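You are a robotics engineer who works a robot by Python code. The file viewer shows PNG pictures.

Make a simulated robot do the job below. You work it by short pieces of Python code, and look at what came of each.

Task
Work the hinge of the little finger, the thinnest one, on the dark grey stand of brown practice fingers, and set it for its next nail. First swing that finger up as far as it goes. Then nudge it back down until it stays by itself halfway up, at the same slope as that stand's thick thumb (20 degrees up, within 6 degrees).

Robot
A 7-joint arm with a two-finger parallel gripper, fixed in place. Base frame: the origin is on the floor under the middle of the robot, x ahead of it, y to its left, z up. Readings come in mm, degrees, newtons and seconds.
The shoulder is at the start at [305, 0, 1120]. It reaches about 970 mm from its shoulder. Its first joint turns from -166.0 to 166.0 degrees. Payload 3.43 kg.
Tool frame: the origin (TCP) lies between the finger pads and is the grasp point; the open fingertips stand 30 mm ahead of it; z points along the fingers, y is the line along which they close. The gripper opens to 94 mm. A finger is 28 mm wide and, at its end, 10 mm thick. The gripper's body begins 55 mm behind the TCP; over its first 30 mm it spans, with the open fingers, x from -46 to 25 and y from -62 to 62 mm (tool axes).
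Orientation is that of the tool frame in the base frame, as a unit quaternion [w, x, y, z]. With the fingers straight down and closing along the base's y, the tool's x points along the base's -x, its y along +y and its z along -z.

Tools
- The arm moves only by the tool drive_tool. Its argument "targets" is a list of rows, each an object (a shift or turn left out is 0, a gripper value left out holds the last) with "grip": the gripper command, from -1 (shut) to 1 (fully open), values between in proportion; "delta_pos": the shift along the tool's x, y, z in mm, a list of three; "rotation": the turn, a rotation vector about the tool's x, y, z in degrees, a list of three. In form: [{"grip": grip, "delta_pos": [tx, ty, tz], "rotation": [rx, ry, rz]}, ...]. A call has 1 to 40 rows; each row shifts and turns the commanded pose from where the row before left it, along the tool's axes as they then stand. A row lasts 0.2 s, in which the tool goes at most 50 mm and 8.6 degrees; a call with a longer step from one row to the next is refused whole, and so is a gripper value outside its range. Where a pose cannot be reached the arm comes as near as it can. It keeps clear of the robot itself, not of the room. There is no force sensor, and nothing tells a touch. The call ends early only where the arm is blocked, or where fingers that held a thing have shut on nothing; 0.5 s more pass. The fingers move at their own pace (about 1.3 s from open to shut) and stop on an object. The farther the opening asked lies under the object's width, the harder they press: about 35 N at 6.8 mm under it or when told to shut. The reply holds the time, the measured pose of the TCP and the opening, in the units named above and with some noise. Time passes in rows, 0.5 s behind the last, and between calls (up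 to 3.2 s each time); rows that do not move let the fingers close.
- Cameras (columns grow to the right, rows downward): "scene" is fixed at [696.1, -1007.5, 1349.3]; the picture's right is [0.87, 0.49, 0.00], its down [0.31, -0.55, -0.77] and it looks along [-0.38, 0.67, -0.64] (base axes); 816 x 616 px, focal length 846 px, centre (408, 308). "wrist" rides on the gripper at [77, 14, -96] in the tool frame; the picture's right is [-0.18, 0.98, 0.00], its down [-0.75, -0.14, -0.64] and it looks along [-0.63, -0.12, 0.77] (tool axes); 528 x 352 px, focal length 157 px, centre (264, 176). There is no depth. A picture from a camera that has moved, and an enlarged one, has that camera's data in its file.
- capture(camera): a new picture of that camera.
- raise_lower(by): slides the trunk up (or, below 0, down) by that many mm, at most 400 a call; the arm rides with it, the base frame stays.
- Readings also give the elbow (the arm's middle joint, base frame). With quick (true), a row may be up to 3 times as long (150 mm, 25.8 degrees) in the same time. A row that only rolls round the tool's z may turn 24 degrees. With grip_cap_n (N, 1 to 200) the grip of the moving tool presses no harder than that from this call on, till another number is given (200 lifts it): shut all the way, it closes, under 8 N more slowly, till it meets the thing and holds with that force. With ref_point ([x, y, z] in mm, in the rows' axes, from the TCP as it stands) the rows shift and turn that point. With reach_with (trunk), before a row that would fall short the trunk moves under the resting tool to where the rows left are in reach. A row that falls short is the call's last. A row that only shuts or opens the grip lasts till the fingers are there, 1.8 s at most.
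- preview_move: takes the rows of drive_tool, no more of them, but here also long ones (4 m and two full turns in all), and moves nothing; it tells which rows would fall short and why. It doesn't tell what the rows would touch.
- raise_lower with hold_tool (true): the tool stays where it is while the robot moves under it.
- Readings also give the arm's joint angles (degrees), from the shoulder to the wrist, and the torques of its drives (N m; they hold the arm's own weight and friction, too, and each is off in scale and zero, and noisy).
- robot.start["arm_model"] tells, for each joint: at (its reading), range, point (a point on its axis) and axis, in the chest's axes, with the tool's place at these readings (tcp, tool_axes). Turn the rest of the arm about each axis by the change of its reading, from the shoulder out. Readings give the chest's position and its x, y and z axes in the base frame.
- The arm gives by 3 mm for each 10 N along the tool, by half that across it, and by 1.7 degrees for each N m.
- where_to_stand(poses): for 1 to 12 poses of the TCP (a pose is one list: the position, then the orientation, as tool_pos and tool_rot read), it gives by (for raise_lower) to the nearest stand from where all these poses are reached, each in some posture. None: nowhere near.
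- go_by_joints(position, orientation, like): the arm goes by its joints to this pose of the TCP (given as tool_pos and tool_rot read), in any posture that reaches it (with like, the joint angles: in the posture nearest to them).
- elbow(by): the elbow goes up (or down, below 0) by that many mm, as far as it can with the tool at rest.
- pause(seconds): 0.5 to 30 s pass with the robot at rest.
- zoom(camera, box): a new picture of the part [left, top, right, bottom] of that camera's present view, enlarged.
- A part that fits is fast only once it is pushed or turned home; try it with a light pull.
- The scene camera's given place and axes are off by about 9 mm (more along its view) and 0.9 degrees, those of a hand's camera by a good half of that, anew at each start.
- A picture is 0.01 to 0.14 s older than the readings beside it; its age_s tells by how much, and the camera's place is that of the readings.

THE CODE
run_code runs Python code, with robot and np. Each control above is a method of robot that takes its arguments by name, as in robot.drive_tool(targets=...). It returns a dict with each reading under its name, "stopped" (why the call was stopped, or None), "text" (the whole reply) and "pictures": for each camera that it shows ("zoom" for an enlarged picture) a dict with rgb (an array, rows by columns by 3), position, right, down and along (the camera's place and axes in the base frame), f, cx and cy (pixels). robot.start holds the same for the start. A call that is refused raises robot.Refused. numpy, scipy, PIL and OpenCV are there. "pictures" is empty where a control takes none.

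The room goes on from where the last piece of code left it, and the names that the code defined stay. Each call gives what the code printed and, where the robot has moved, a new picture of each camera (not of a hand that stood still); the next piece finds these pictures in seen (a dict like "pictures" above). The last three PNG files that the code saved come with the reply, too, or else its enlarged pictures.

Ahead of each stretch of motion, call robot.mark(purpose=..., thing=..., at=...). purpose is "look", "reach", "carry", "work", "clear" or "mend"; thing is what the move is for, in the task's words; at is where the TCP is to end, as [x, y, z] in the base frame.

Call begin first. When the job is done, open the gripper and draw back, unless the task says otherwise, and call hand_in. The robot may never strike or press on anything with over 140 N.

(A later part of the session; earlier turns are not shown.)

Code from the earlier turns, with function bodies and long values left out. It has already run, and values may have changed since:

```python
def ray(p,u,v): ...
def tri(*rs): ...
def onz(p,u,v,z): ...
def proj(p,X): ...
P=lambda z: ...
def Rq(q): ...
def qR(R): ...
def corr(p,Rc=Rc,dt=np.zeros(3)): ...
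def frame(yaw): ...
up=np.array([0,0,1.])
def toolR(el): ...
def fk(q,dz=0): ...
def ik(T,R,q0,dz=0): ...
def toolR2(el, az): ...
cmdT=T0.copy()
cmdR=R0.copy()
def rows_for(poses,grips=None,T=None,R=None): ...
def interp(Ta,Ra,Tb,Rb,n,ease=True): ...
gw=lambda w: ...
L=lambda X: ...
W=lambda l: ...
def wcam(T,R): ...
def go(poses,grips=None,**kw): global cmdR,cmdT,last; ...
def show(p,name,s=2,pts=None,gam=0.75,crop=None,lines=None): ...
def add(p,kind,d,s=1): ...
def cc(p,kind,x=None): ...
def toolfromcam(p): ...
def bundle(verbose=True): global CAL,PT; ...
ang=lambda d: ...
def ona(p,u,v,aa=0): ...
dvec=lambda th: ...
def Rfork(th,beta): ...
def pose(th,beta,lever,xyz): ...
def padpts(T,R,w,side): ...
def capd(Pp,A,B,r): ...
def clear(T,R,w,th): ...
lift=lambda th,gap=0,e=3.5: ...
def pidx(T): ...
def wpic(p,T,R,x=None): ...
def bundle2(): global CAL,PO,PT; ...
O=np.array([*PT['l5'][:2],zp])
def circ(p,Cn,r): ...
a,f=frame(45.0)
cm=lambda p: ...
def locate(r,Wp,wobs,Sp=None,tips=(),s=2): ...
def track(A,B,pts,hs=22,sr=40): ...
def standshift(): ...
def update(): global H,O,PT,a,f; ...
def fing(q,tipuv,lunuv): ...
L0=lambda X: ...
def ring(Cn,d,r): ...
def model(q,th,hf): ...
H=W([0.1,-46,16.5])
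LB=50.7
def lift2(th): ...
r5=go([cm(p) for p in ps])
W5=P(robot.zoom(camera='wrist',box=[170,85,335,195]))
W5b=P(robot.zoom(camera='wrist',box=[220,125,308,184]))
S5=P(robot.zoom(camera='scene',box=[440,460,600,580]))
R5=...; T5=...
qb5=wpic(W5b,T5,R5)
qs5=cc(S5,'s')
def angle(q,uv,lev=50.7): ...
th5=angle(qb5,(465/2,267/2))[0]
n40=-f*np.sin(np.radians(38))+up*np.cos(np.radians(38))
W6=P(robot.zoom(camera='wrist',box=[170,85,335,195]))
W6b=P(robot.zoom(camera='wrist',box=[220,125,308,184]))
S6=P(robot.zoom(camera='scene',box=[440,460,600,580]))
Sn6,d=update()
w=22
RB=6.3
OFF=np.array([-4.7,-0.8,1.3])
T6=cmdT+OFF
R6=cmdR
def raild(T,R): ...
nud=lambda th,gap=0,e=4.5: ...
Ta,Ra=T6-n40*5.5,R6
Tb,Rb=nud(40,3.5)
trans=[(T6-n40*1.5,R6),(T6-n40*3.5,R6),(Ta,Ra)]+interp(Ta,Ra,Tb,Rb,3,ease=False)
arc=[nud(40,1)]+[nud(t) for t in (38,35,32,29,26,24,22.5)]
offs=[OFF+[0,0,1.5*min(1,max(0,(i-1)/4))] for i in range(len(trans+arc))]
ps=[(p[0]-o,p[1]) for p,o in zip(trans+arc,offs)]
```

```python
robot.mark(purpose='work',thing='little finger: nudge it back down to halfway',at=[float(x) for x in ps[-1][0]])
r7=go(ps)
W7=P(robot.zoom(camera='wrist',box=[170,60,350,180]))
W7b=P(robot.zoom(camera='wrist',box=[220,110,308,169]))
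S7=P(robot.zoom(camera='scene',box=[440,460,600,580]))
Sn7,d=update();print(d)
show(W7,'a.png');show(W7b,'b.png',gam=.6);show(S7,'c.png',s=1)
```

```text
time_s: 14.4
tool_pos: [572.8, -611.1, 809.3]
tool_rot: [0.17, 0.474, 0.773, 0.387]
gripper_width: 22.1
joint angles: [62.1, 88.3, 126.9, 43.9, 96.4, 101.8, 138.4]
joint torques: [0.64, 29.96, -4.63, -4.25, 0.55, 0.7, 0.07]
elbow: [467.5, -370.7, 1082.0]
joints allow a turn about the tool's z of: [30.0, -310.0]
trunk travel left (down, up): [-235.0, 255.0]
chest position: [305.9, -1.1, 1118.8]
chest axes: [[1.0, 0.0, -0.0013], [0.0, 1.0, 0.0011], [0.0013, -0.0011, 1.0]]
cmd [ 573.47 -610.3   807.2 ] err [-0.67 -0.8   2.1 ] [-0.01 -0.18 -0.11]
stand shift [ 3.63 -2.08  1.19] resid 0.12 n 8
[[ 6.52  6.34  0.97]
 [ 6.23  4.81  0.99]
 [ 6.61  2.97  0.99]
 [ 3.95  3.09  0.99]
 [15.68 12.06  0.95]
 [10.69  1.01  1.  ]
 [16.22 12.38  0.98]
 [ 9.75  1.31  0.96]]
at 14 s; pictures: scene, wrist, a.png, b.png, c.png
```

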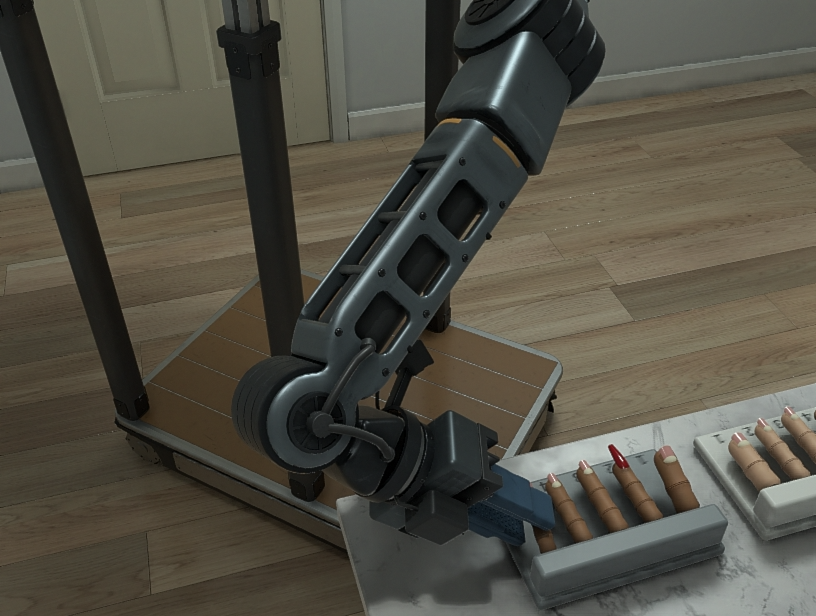

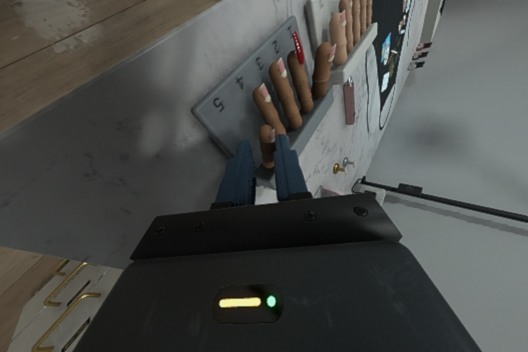

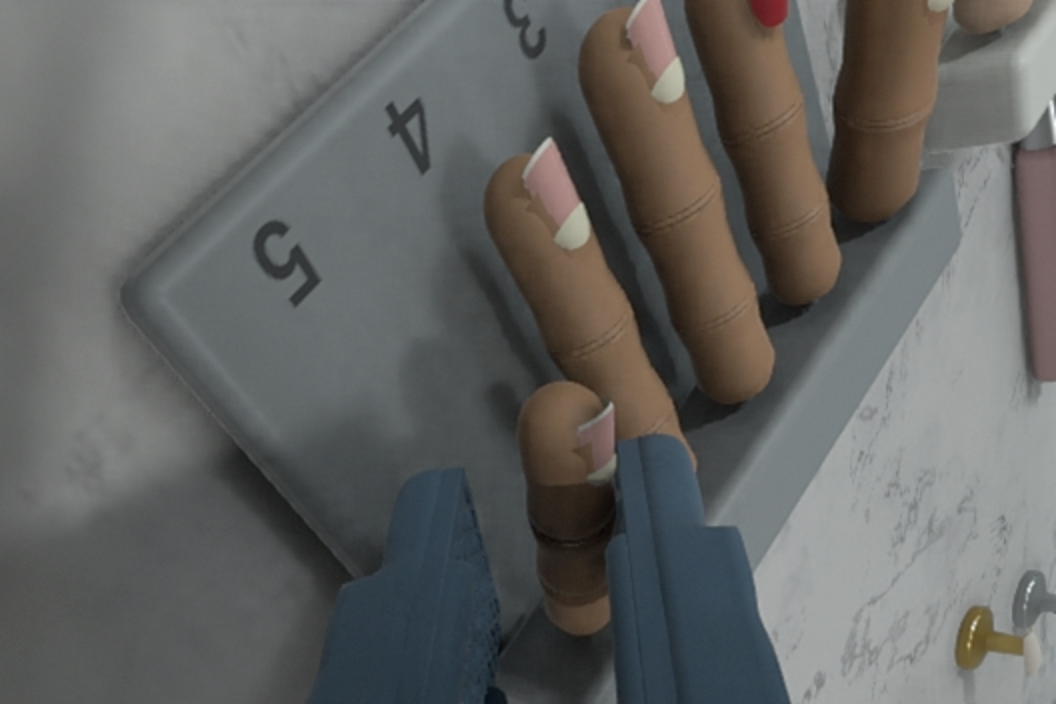

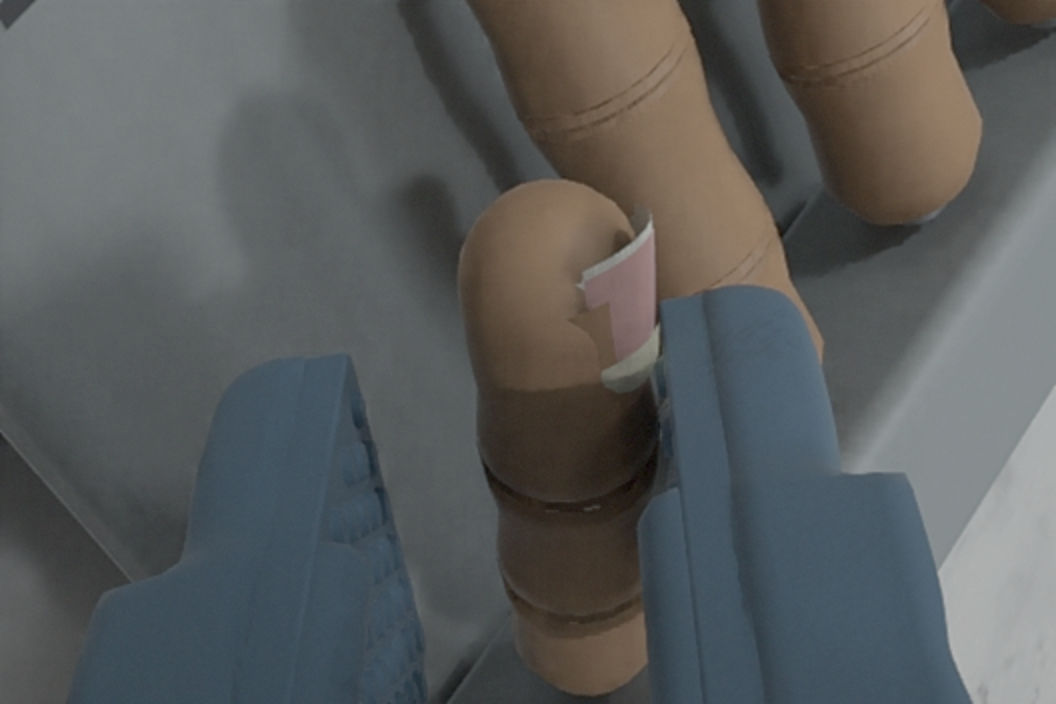

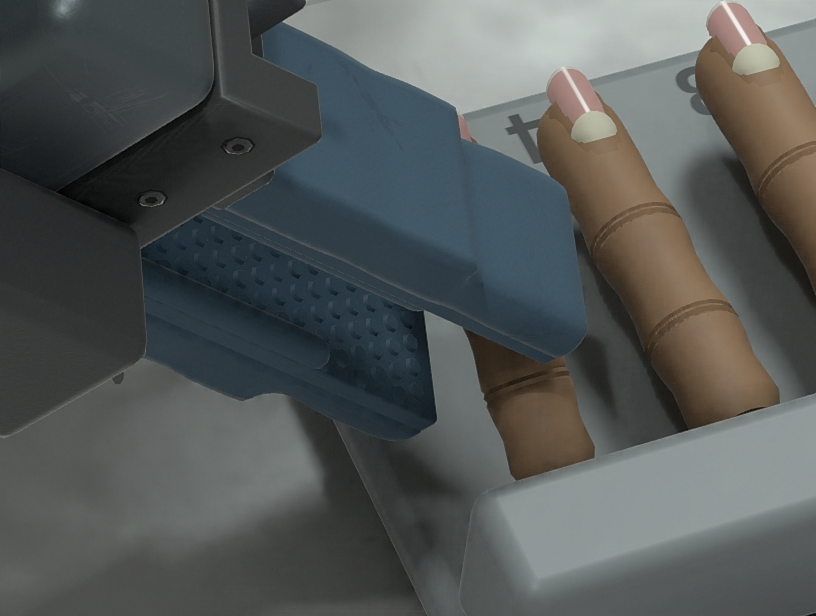

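```python
T7,R7=locate(r7,W7,{'5e':(293,303),'5c':(286,261),'4b':(390,131),'4s':(388,104),'l4':(574,230),'l3':(670,84)},S7,[(-1,(437,420)),(1,(551,362))])
qb7=wpic(W7b,T7,R7);qs7=cc(S7,'s')
print('ball',angle(qb7,(549/2,272/2)),'ring2',angle(qb7,(569/2,448/2),32.2),'scene ring1',angle(qs7,(526,385),15.8))
th7=angle(qb7,(549/2,272/2))[0]
print(clear(T7,R7,22,th7))
show(qb7,'a.png',gam=.6,lines=model(qb7,th7,-46));show(qs7,'b.png',s=1,lines=model(qs7,th7,-46))
```

```text
vs reading [-3.81 -0.11  2.94 -0.14  0.07  0.38] rms 0.89 off [-4.48 -0.91  5.04]
ball (np.float64(24.9), np.float64(0.33)) ring2 (np.float64(25.8), np.float64(0.23)) scene ring1 (np.float64(24.3), np.float64(0.14))
{'lo': (7.3, 24), 'hi': (0.7, 44), 'plate': 9.2, 'f4': 22.7, 'rail': 11.3}
at 14 s; pictures: a.png, b.png
```

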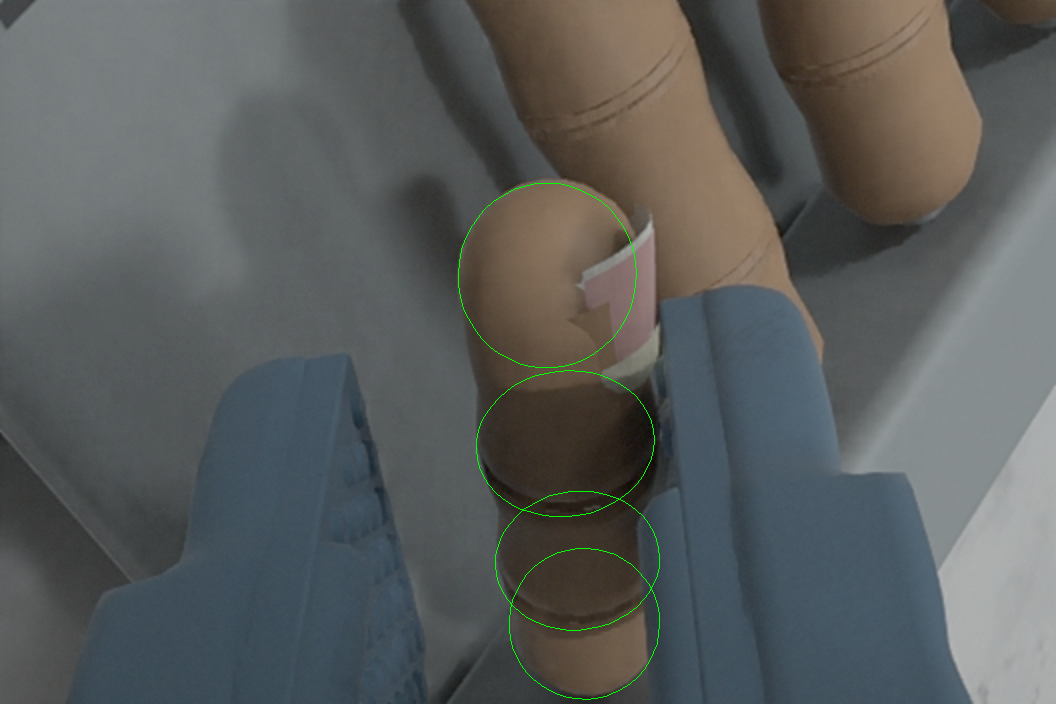

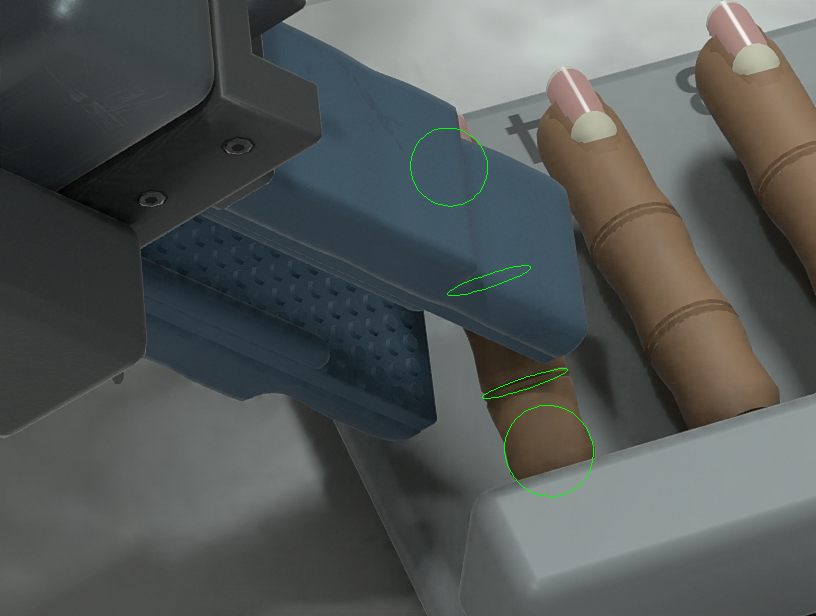

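```python
Tc,Rcur=cmdT.copy(),cmdR.copy()
ps=[(Tc+42*(dvec(t)-dvec(25)),Rcur) for t in (23,21.3,20.3,20,20)]
robot.mark(purpose='work',thing='little finger: nudge it back down to halfway',at=[float(x) for x in ps[-1][0]])
r8=go(ps)
ps=[(cmdT+Rcur[:,1]*s,Rcur) for s in (1.8,3.5)]
robot.mark(purpose='clear',thing='little finger',at=[float(x) for x in ps[-1][0]])
r9=go(ps)
W9=P(robot.zoom(camera='wrist',box=[170,60,350,180]))
W9b=P(robot.zoom(camera='wrist',box=[220,110,308,169]))
S9=P(robot.zoom(camera='scene',box=[440,460,600,580]))
Sn9,d=update()
show(W9,'a.png');show(W9b,'b.png',gam=.6);show(S9,'c.png',s=1)
```

```text
time_s: 15.4
tool_pos: [571.2, -610.6, 807.2]
tool_rot: [0.169, 0.473, 0.773, 0.387]
gripper_width: 22.0
joint angles: [62.1, 87.9, 127.0, 43.7, 96.5, 101.6, 138.3]
joint torques: [0.07, 30.63, -4.34, -4.05, 0.73, 0.6, 0.03]
elbow: [466.4, -370.4, 1082.3]
joints allow a turn about the tool's z of: [30.0, -310.0]
trunk travel left (down, up): [-235.0, 255.0]
chest position: [305.8, -1.2, 1118.8]
chest axes: [[1.0, 0.0, -0.0013], [0.0, 1.0, 0.0011], [0.0013, -0.0011, 1.0]]
cmd [ 572.46 -609.33  803.81] err [-1.26 -1.27  3.39] [ 0.02 -0.04 -0.15]
time_s: 16.1
tool_pos: [573.3, -609.9, 808.2]
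tool_rot: [0.17, 0.474, 0.773, 0.387]
gripper_width: 22.0
joint angles: [61.8, 88.3, 126.9, 44.3, 96.5, 101.7, 138.2]
joint torques: [0.6, 30.38, -4.56, -5.02, 0.72, 0.76, 0.08]
elbow: [467.4, -370.4, 1083.2]
joints allow a turn about the tool's z of: [30.0, -310.0]
trunk travel left (down, up): [-235.0, 255.0]
chest position: [305.8, -1.1, 1118.9]
chest axes: [[1.0, 0.0, -0.0013], [0.0, 1.0, 0.0011], [0.0013, -0.0011, 1.0]]
cmd [ 574.57 -608.45  806.47] err [-1.27 -1.45  1.73] [-0.01 -0.18 -0.11]
stand shift [ 3.63 -2.08  1.19] resid 0.12 n 8
at 16 s; pictures: scene, wrist, a.png, b.png, c.png
```

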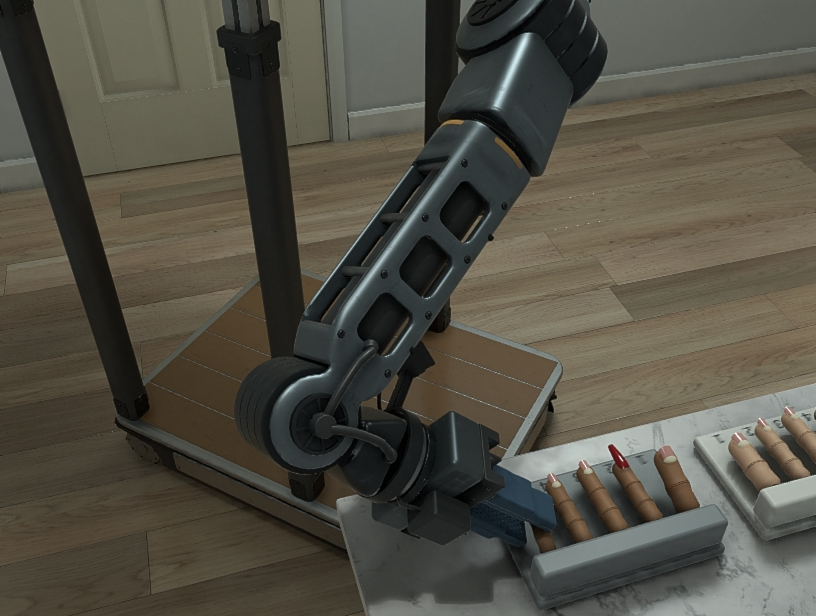

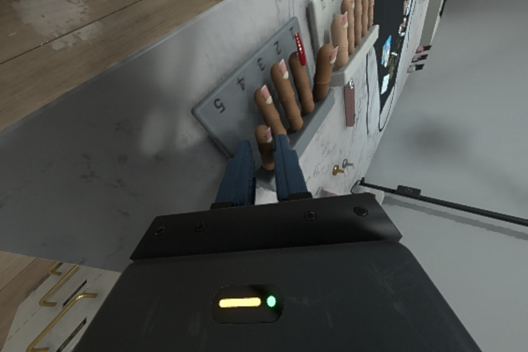

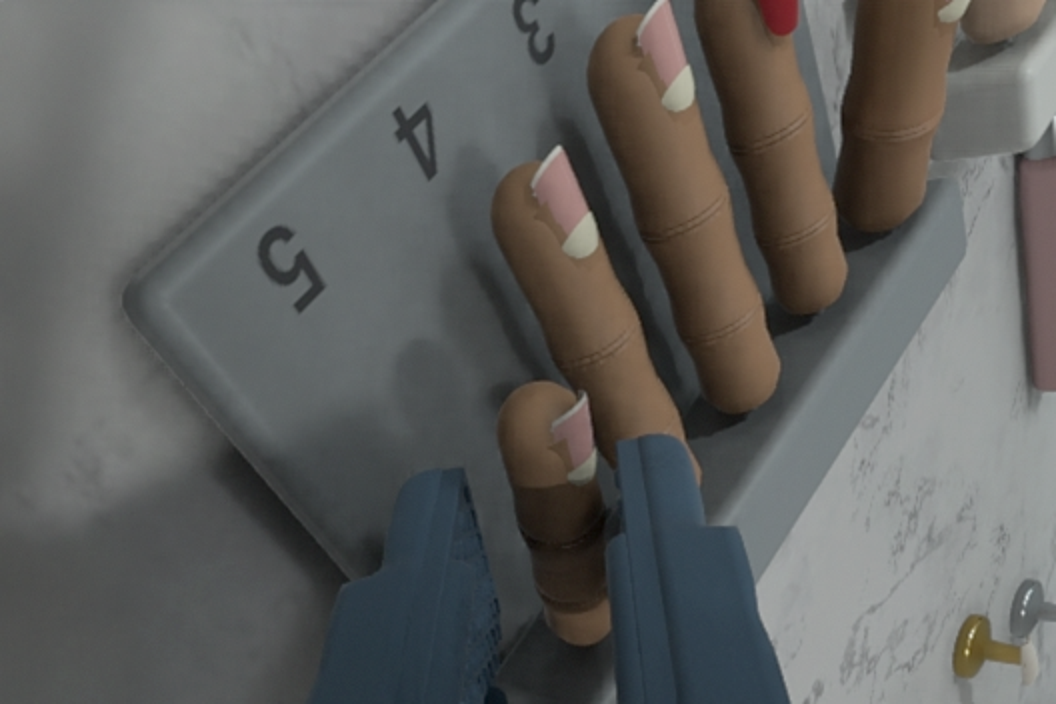

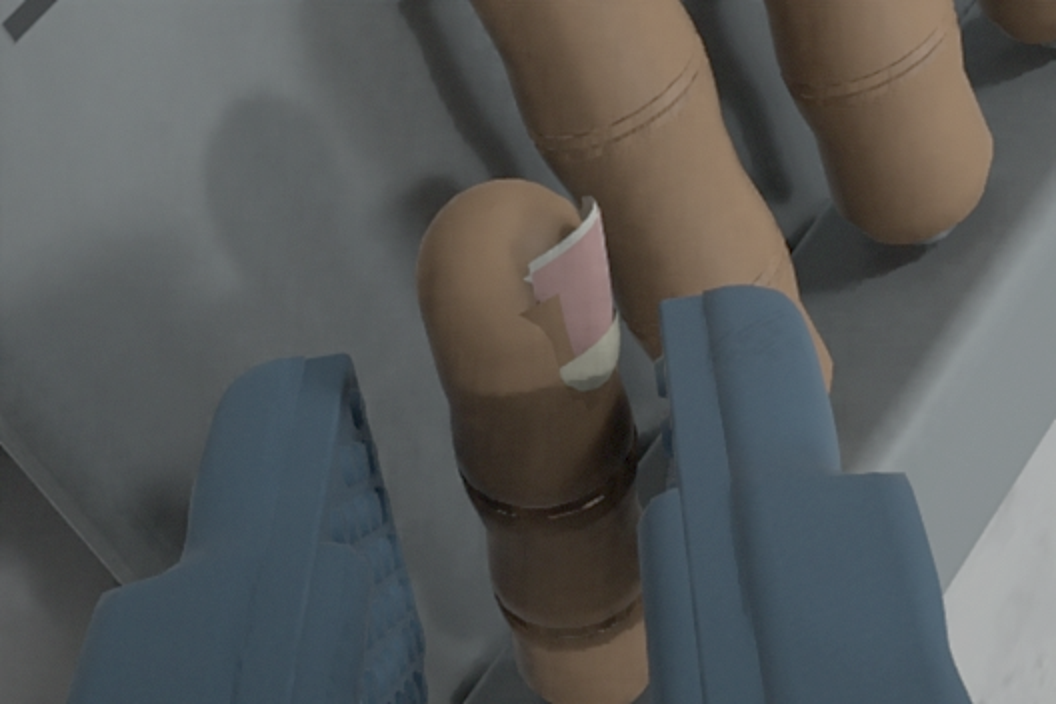

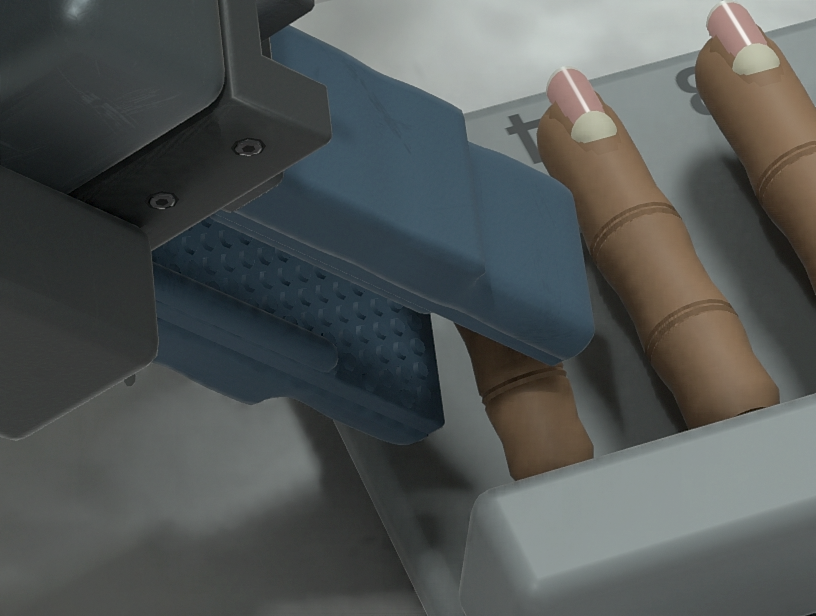

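```python
T9,R9=locate(r9,W9,{'5e':(297,310),'5c':(291,267),'4b':(397,138),'4s':(395,110),'l4':(583,239),'l3':(680,92)},S9,[(-1,(445,423)),(1,(559,365))])
qb9=wpic(W9b,T9,R9);qs9=cc(S9,'s')
print('ball',angle(qb9,(508/2,271/2)),'ring2',angle(qb9,(546/2,452/2),32.2),'scene ring1',angle(qs9,(524,388),15.8))
th9=angle(qb9,(508/2,271/2))[0]
print(clear(T9,R9,22,th9))
zt=cmdR[:,2];yt=cmdR[:,1]
steps=[(-4,0.5,0),(-12,0.8,0),(-23,0.8,2),(-34,0.8,10),(-44,0.8,25),(-50,0.8,45),(-53,0.8,65),(-54,0.8,82),(-54,0.8,94),(-54,0.8,100)]
out=[(cmdT+zt*s+yt*y+up*u,cmdR) for s,y,u in steps]
for p in out[:5]:print(clear(p[0]-cmdT+T9,R9,22,th9))
print(robot.preview_move(targets=rows_for(out))['text'])
```

```text
vs reading [-3.48  0.12  1.86 -0.04  0.2   0.08] rms 0.86 off [-4.75 -1.33  3.59]
ball (np.float64(19.7), np.float64(0.36)) ring2 (np.float64(19.8), np.float64(0.07)) scene ring1 (np.float64(18.4), np.float64(0.22))
{'lo': (6.2, 26), 'hi': (3.0, 43), 'plate': 7.1, 'f4': 20.1, 'rail': 11.9}
{'lo': (5.9, 37), 'hi': (3.5, 43), 'plate': 10.0, 'f4': 24.0, 'rail': 12.3}
{'lo': (7.0, 45), 'hi': (5.4, 45), 'plate': 15.4, 'f4': 32.0, 'rail': 13.4}
{'lo': (13.9, 50), 'hi': (14.5, 50), 'plate': 24.4, 'f4': 44.2, 'rail': 15.1}
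{'lo': (26.5, 51), 'hi': (30.7, 51), 'plate': 39.5, 'f4': 60.6, 'rail': 16.7}
{'lo': (45.5, 51), 'hi': (53.0, 51), 'plate': 60.9, 'f4': 79.0, 'rail': 18.2}
every row is in reach
at 16 s; pictures: scene, wrist
```

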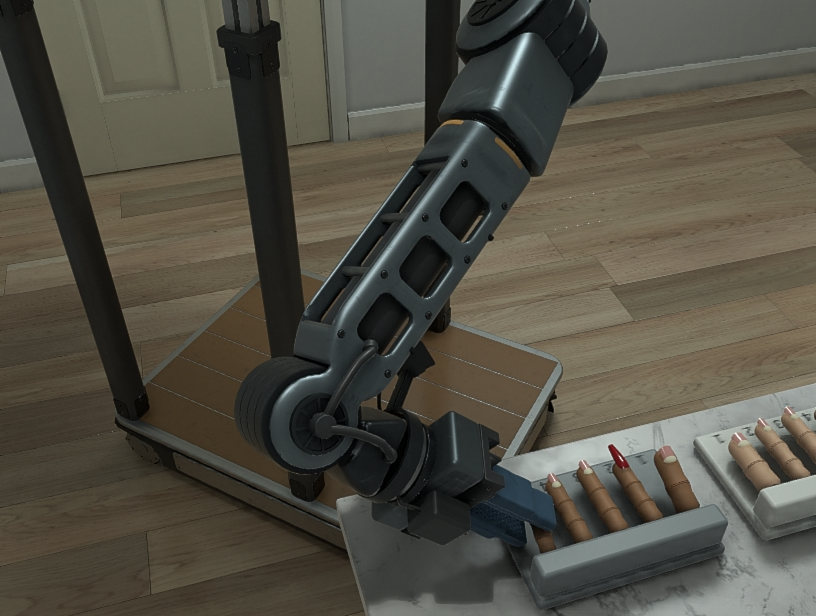

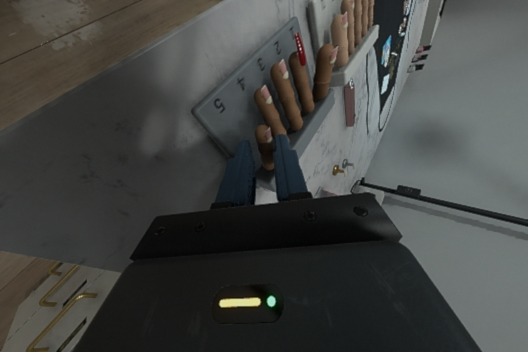

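```python
robot.mark(purpose='clear',thing='little finger',at=[float(x) for x in out[-1][0]])
r10=go(out,grips=[None]*4+[1]*6)
W10=P(robot.zoom(camera='wrist',box=[130,80,310,200]))
S10=P(robot.zoom(camera='scene',box=[440,460,600,580]))
Sn10,d=update()
qs10=cc(S10,'s')
show(W10,'a.png');show(Sn10,'b.png',s=1);show(qs10,'c.png',s=1,lines=model(qs10,20,-46))
print('finger drift px',track(S9,S10,[(490,400),(565,385),(585,445)],hs=12,sr=10))
```

```text
time_s: 18.8
tool_pos: [540.0, -632.6, 944.5]
tool_rot: [0.167, 0.475, 0.772, 0.388]
gripper_width: 93.6
joint angles: [64.0, 98.8, 123.5, 45.6, 93.0, 111.0, 142.1]
joint torques: [0.07, 31.54, -5.37, -4.28, 0.7, 0.65, -0.01]
elbow: [451.1, -376.9, 1161.2]
joints allow a turn about the tool's z of: [30.0, -310.0]
trunk travel left (down, up): [-235.0, 255.0]
chest position: [305.8, -1.2, 1118.9]
chest axes: [[1.0, 0.0, -0.0013], [0.0, 1.0, 0.0011], [0.0013, -0.0011, 1.0]]
cmd [ 541.16 -631.98  941.79] err [-1.16 -0.62  2.71] [0.04 0.08 0.18]
stand shift [ 3.62 -2.05  1.18] resid 0.21 n 8
finger drift px [[ -3.03  -6.96   0.92]
 [ -1.72 -10.24   0.1 ]
 [  0.27  -0.36   0.98]]
at 19 s; pictures: scene, wrist, a.png, b.png, c.png
```

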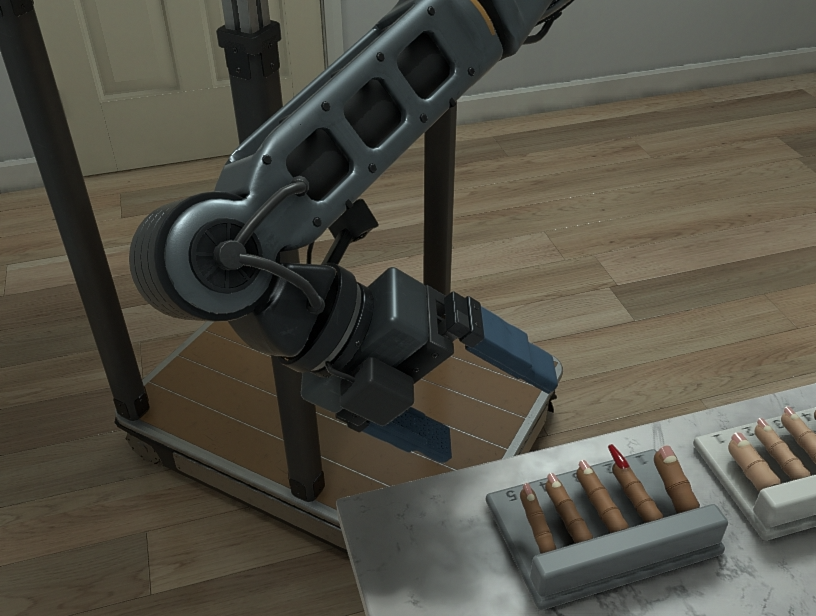

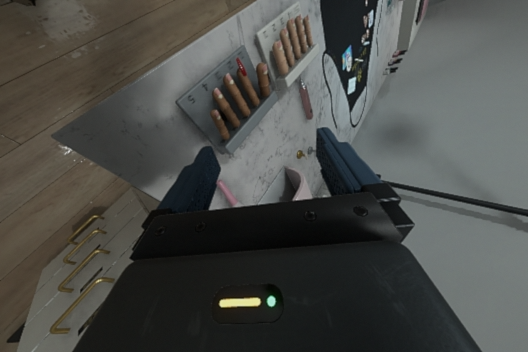

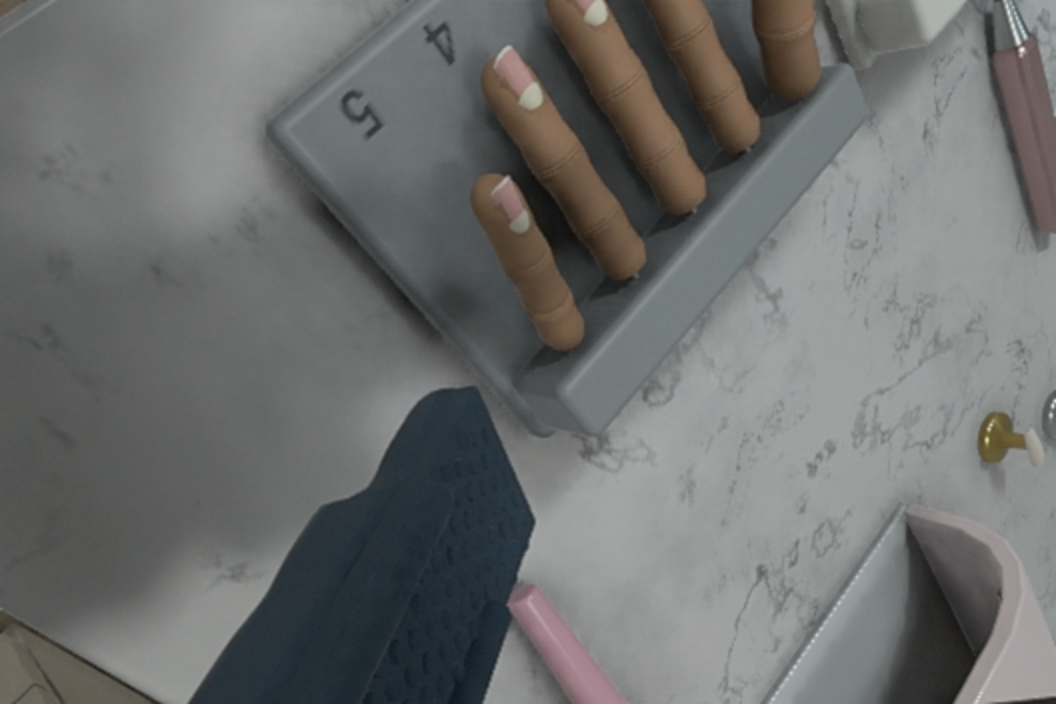

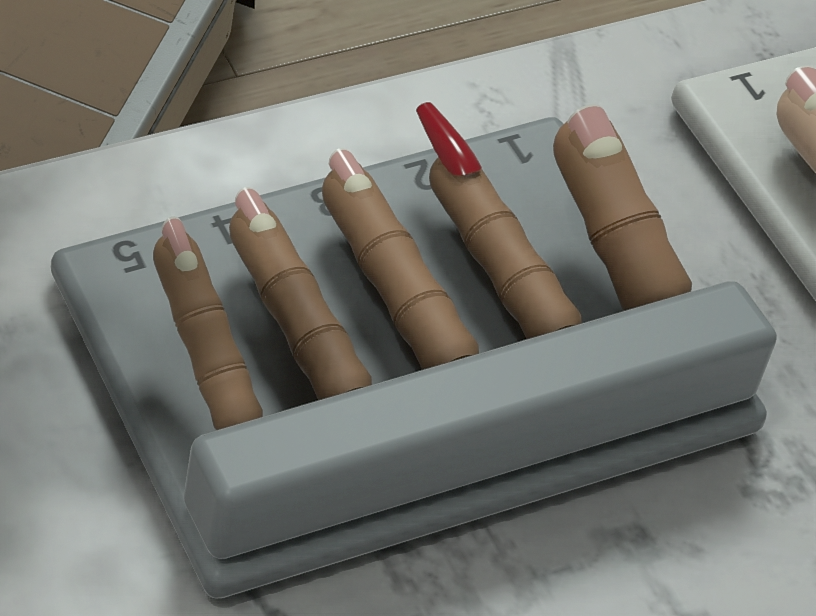

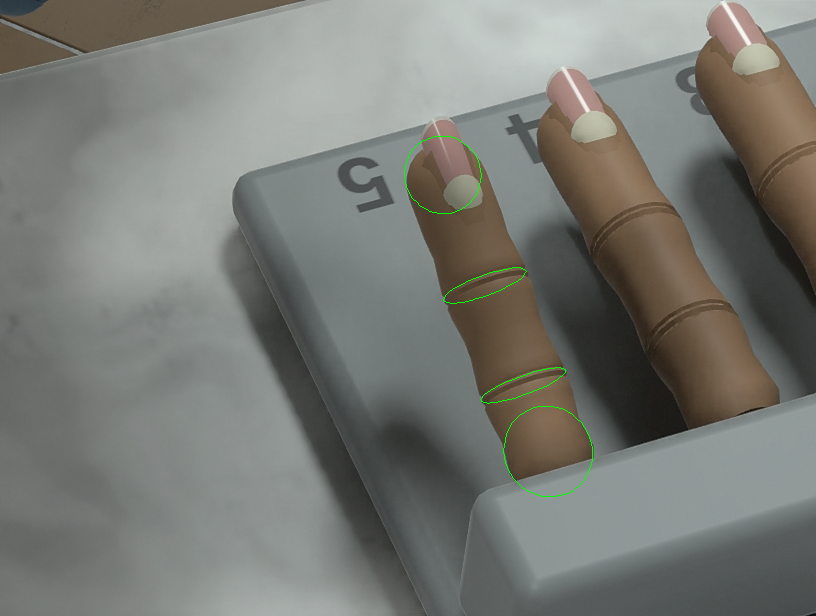

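```python
T10,R10=locate(r10,W10,{'5e':(367,137),'5c':(361,113),'4b':(427,41),'4s':(424,26),'l4':(531,96),'l3':(597,13)})
q10=wpic(W10,T10,R10)
X,e=tri(ray(q10,520/2,223/2),ray(qs10,463,192));l=L(X)
print(l,e,'angle',ang(l[1:]-[-46,16.5])-ang([46,22.75-16.5]))
for n,uv in (('l4',(594,127)),('l3',(756,59))):print(n,proj(qs10,PT[n]),uv)
```

```text
vs reading [-3.19 -1.36 -1.19 -0.02  0.17  0.14] rms 1.09 off [-4.35 -1.98  1.53]
[ 0.01 -5.19 37.66] [np.float64(0.18375503071979127), np.float64(0.18375503071983654)] angle 19.6709313221141
l4 [592.88 127.07] (594, 127)
l3 [754.25  59.36] (756, 59)
at 19 s; pictures: none, as the robot has not moved
```

Request:
hand_in()

```text
Handed in.
```

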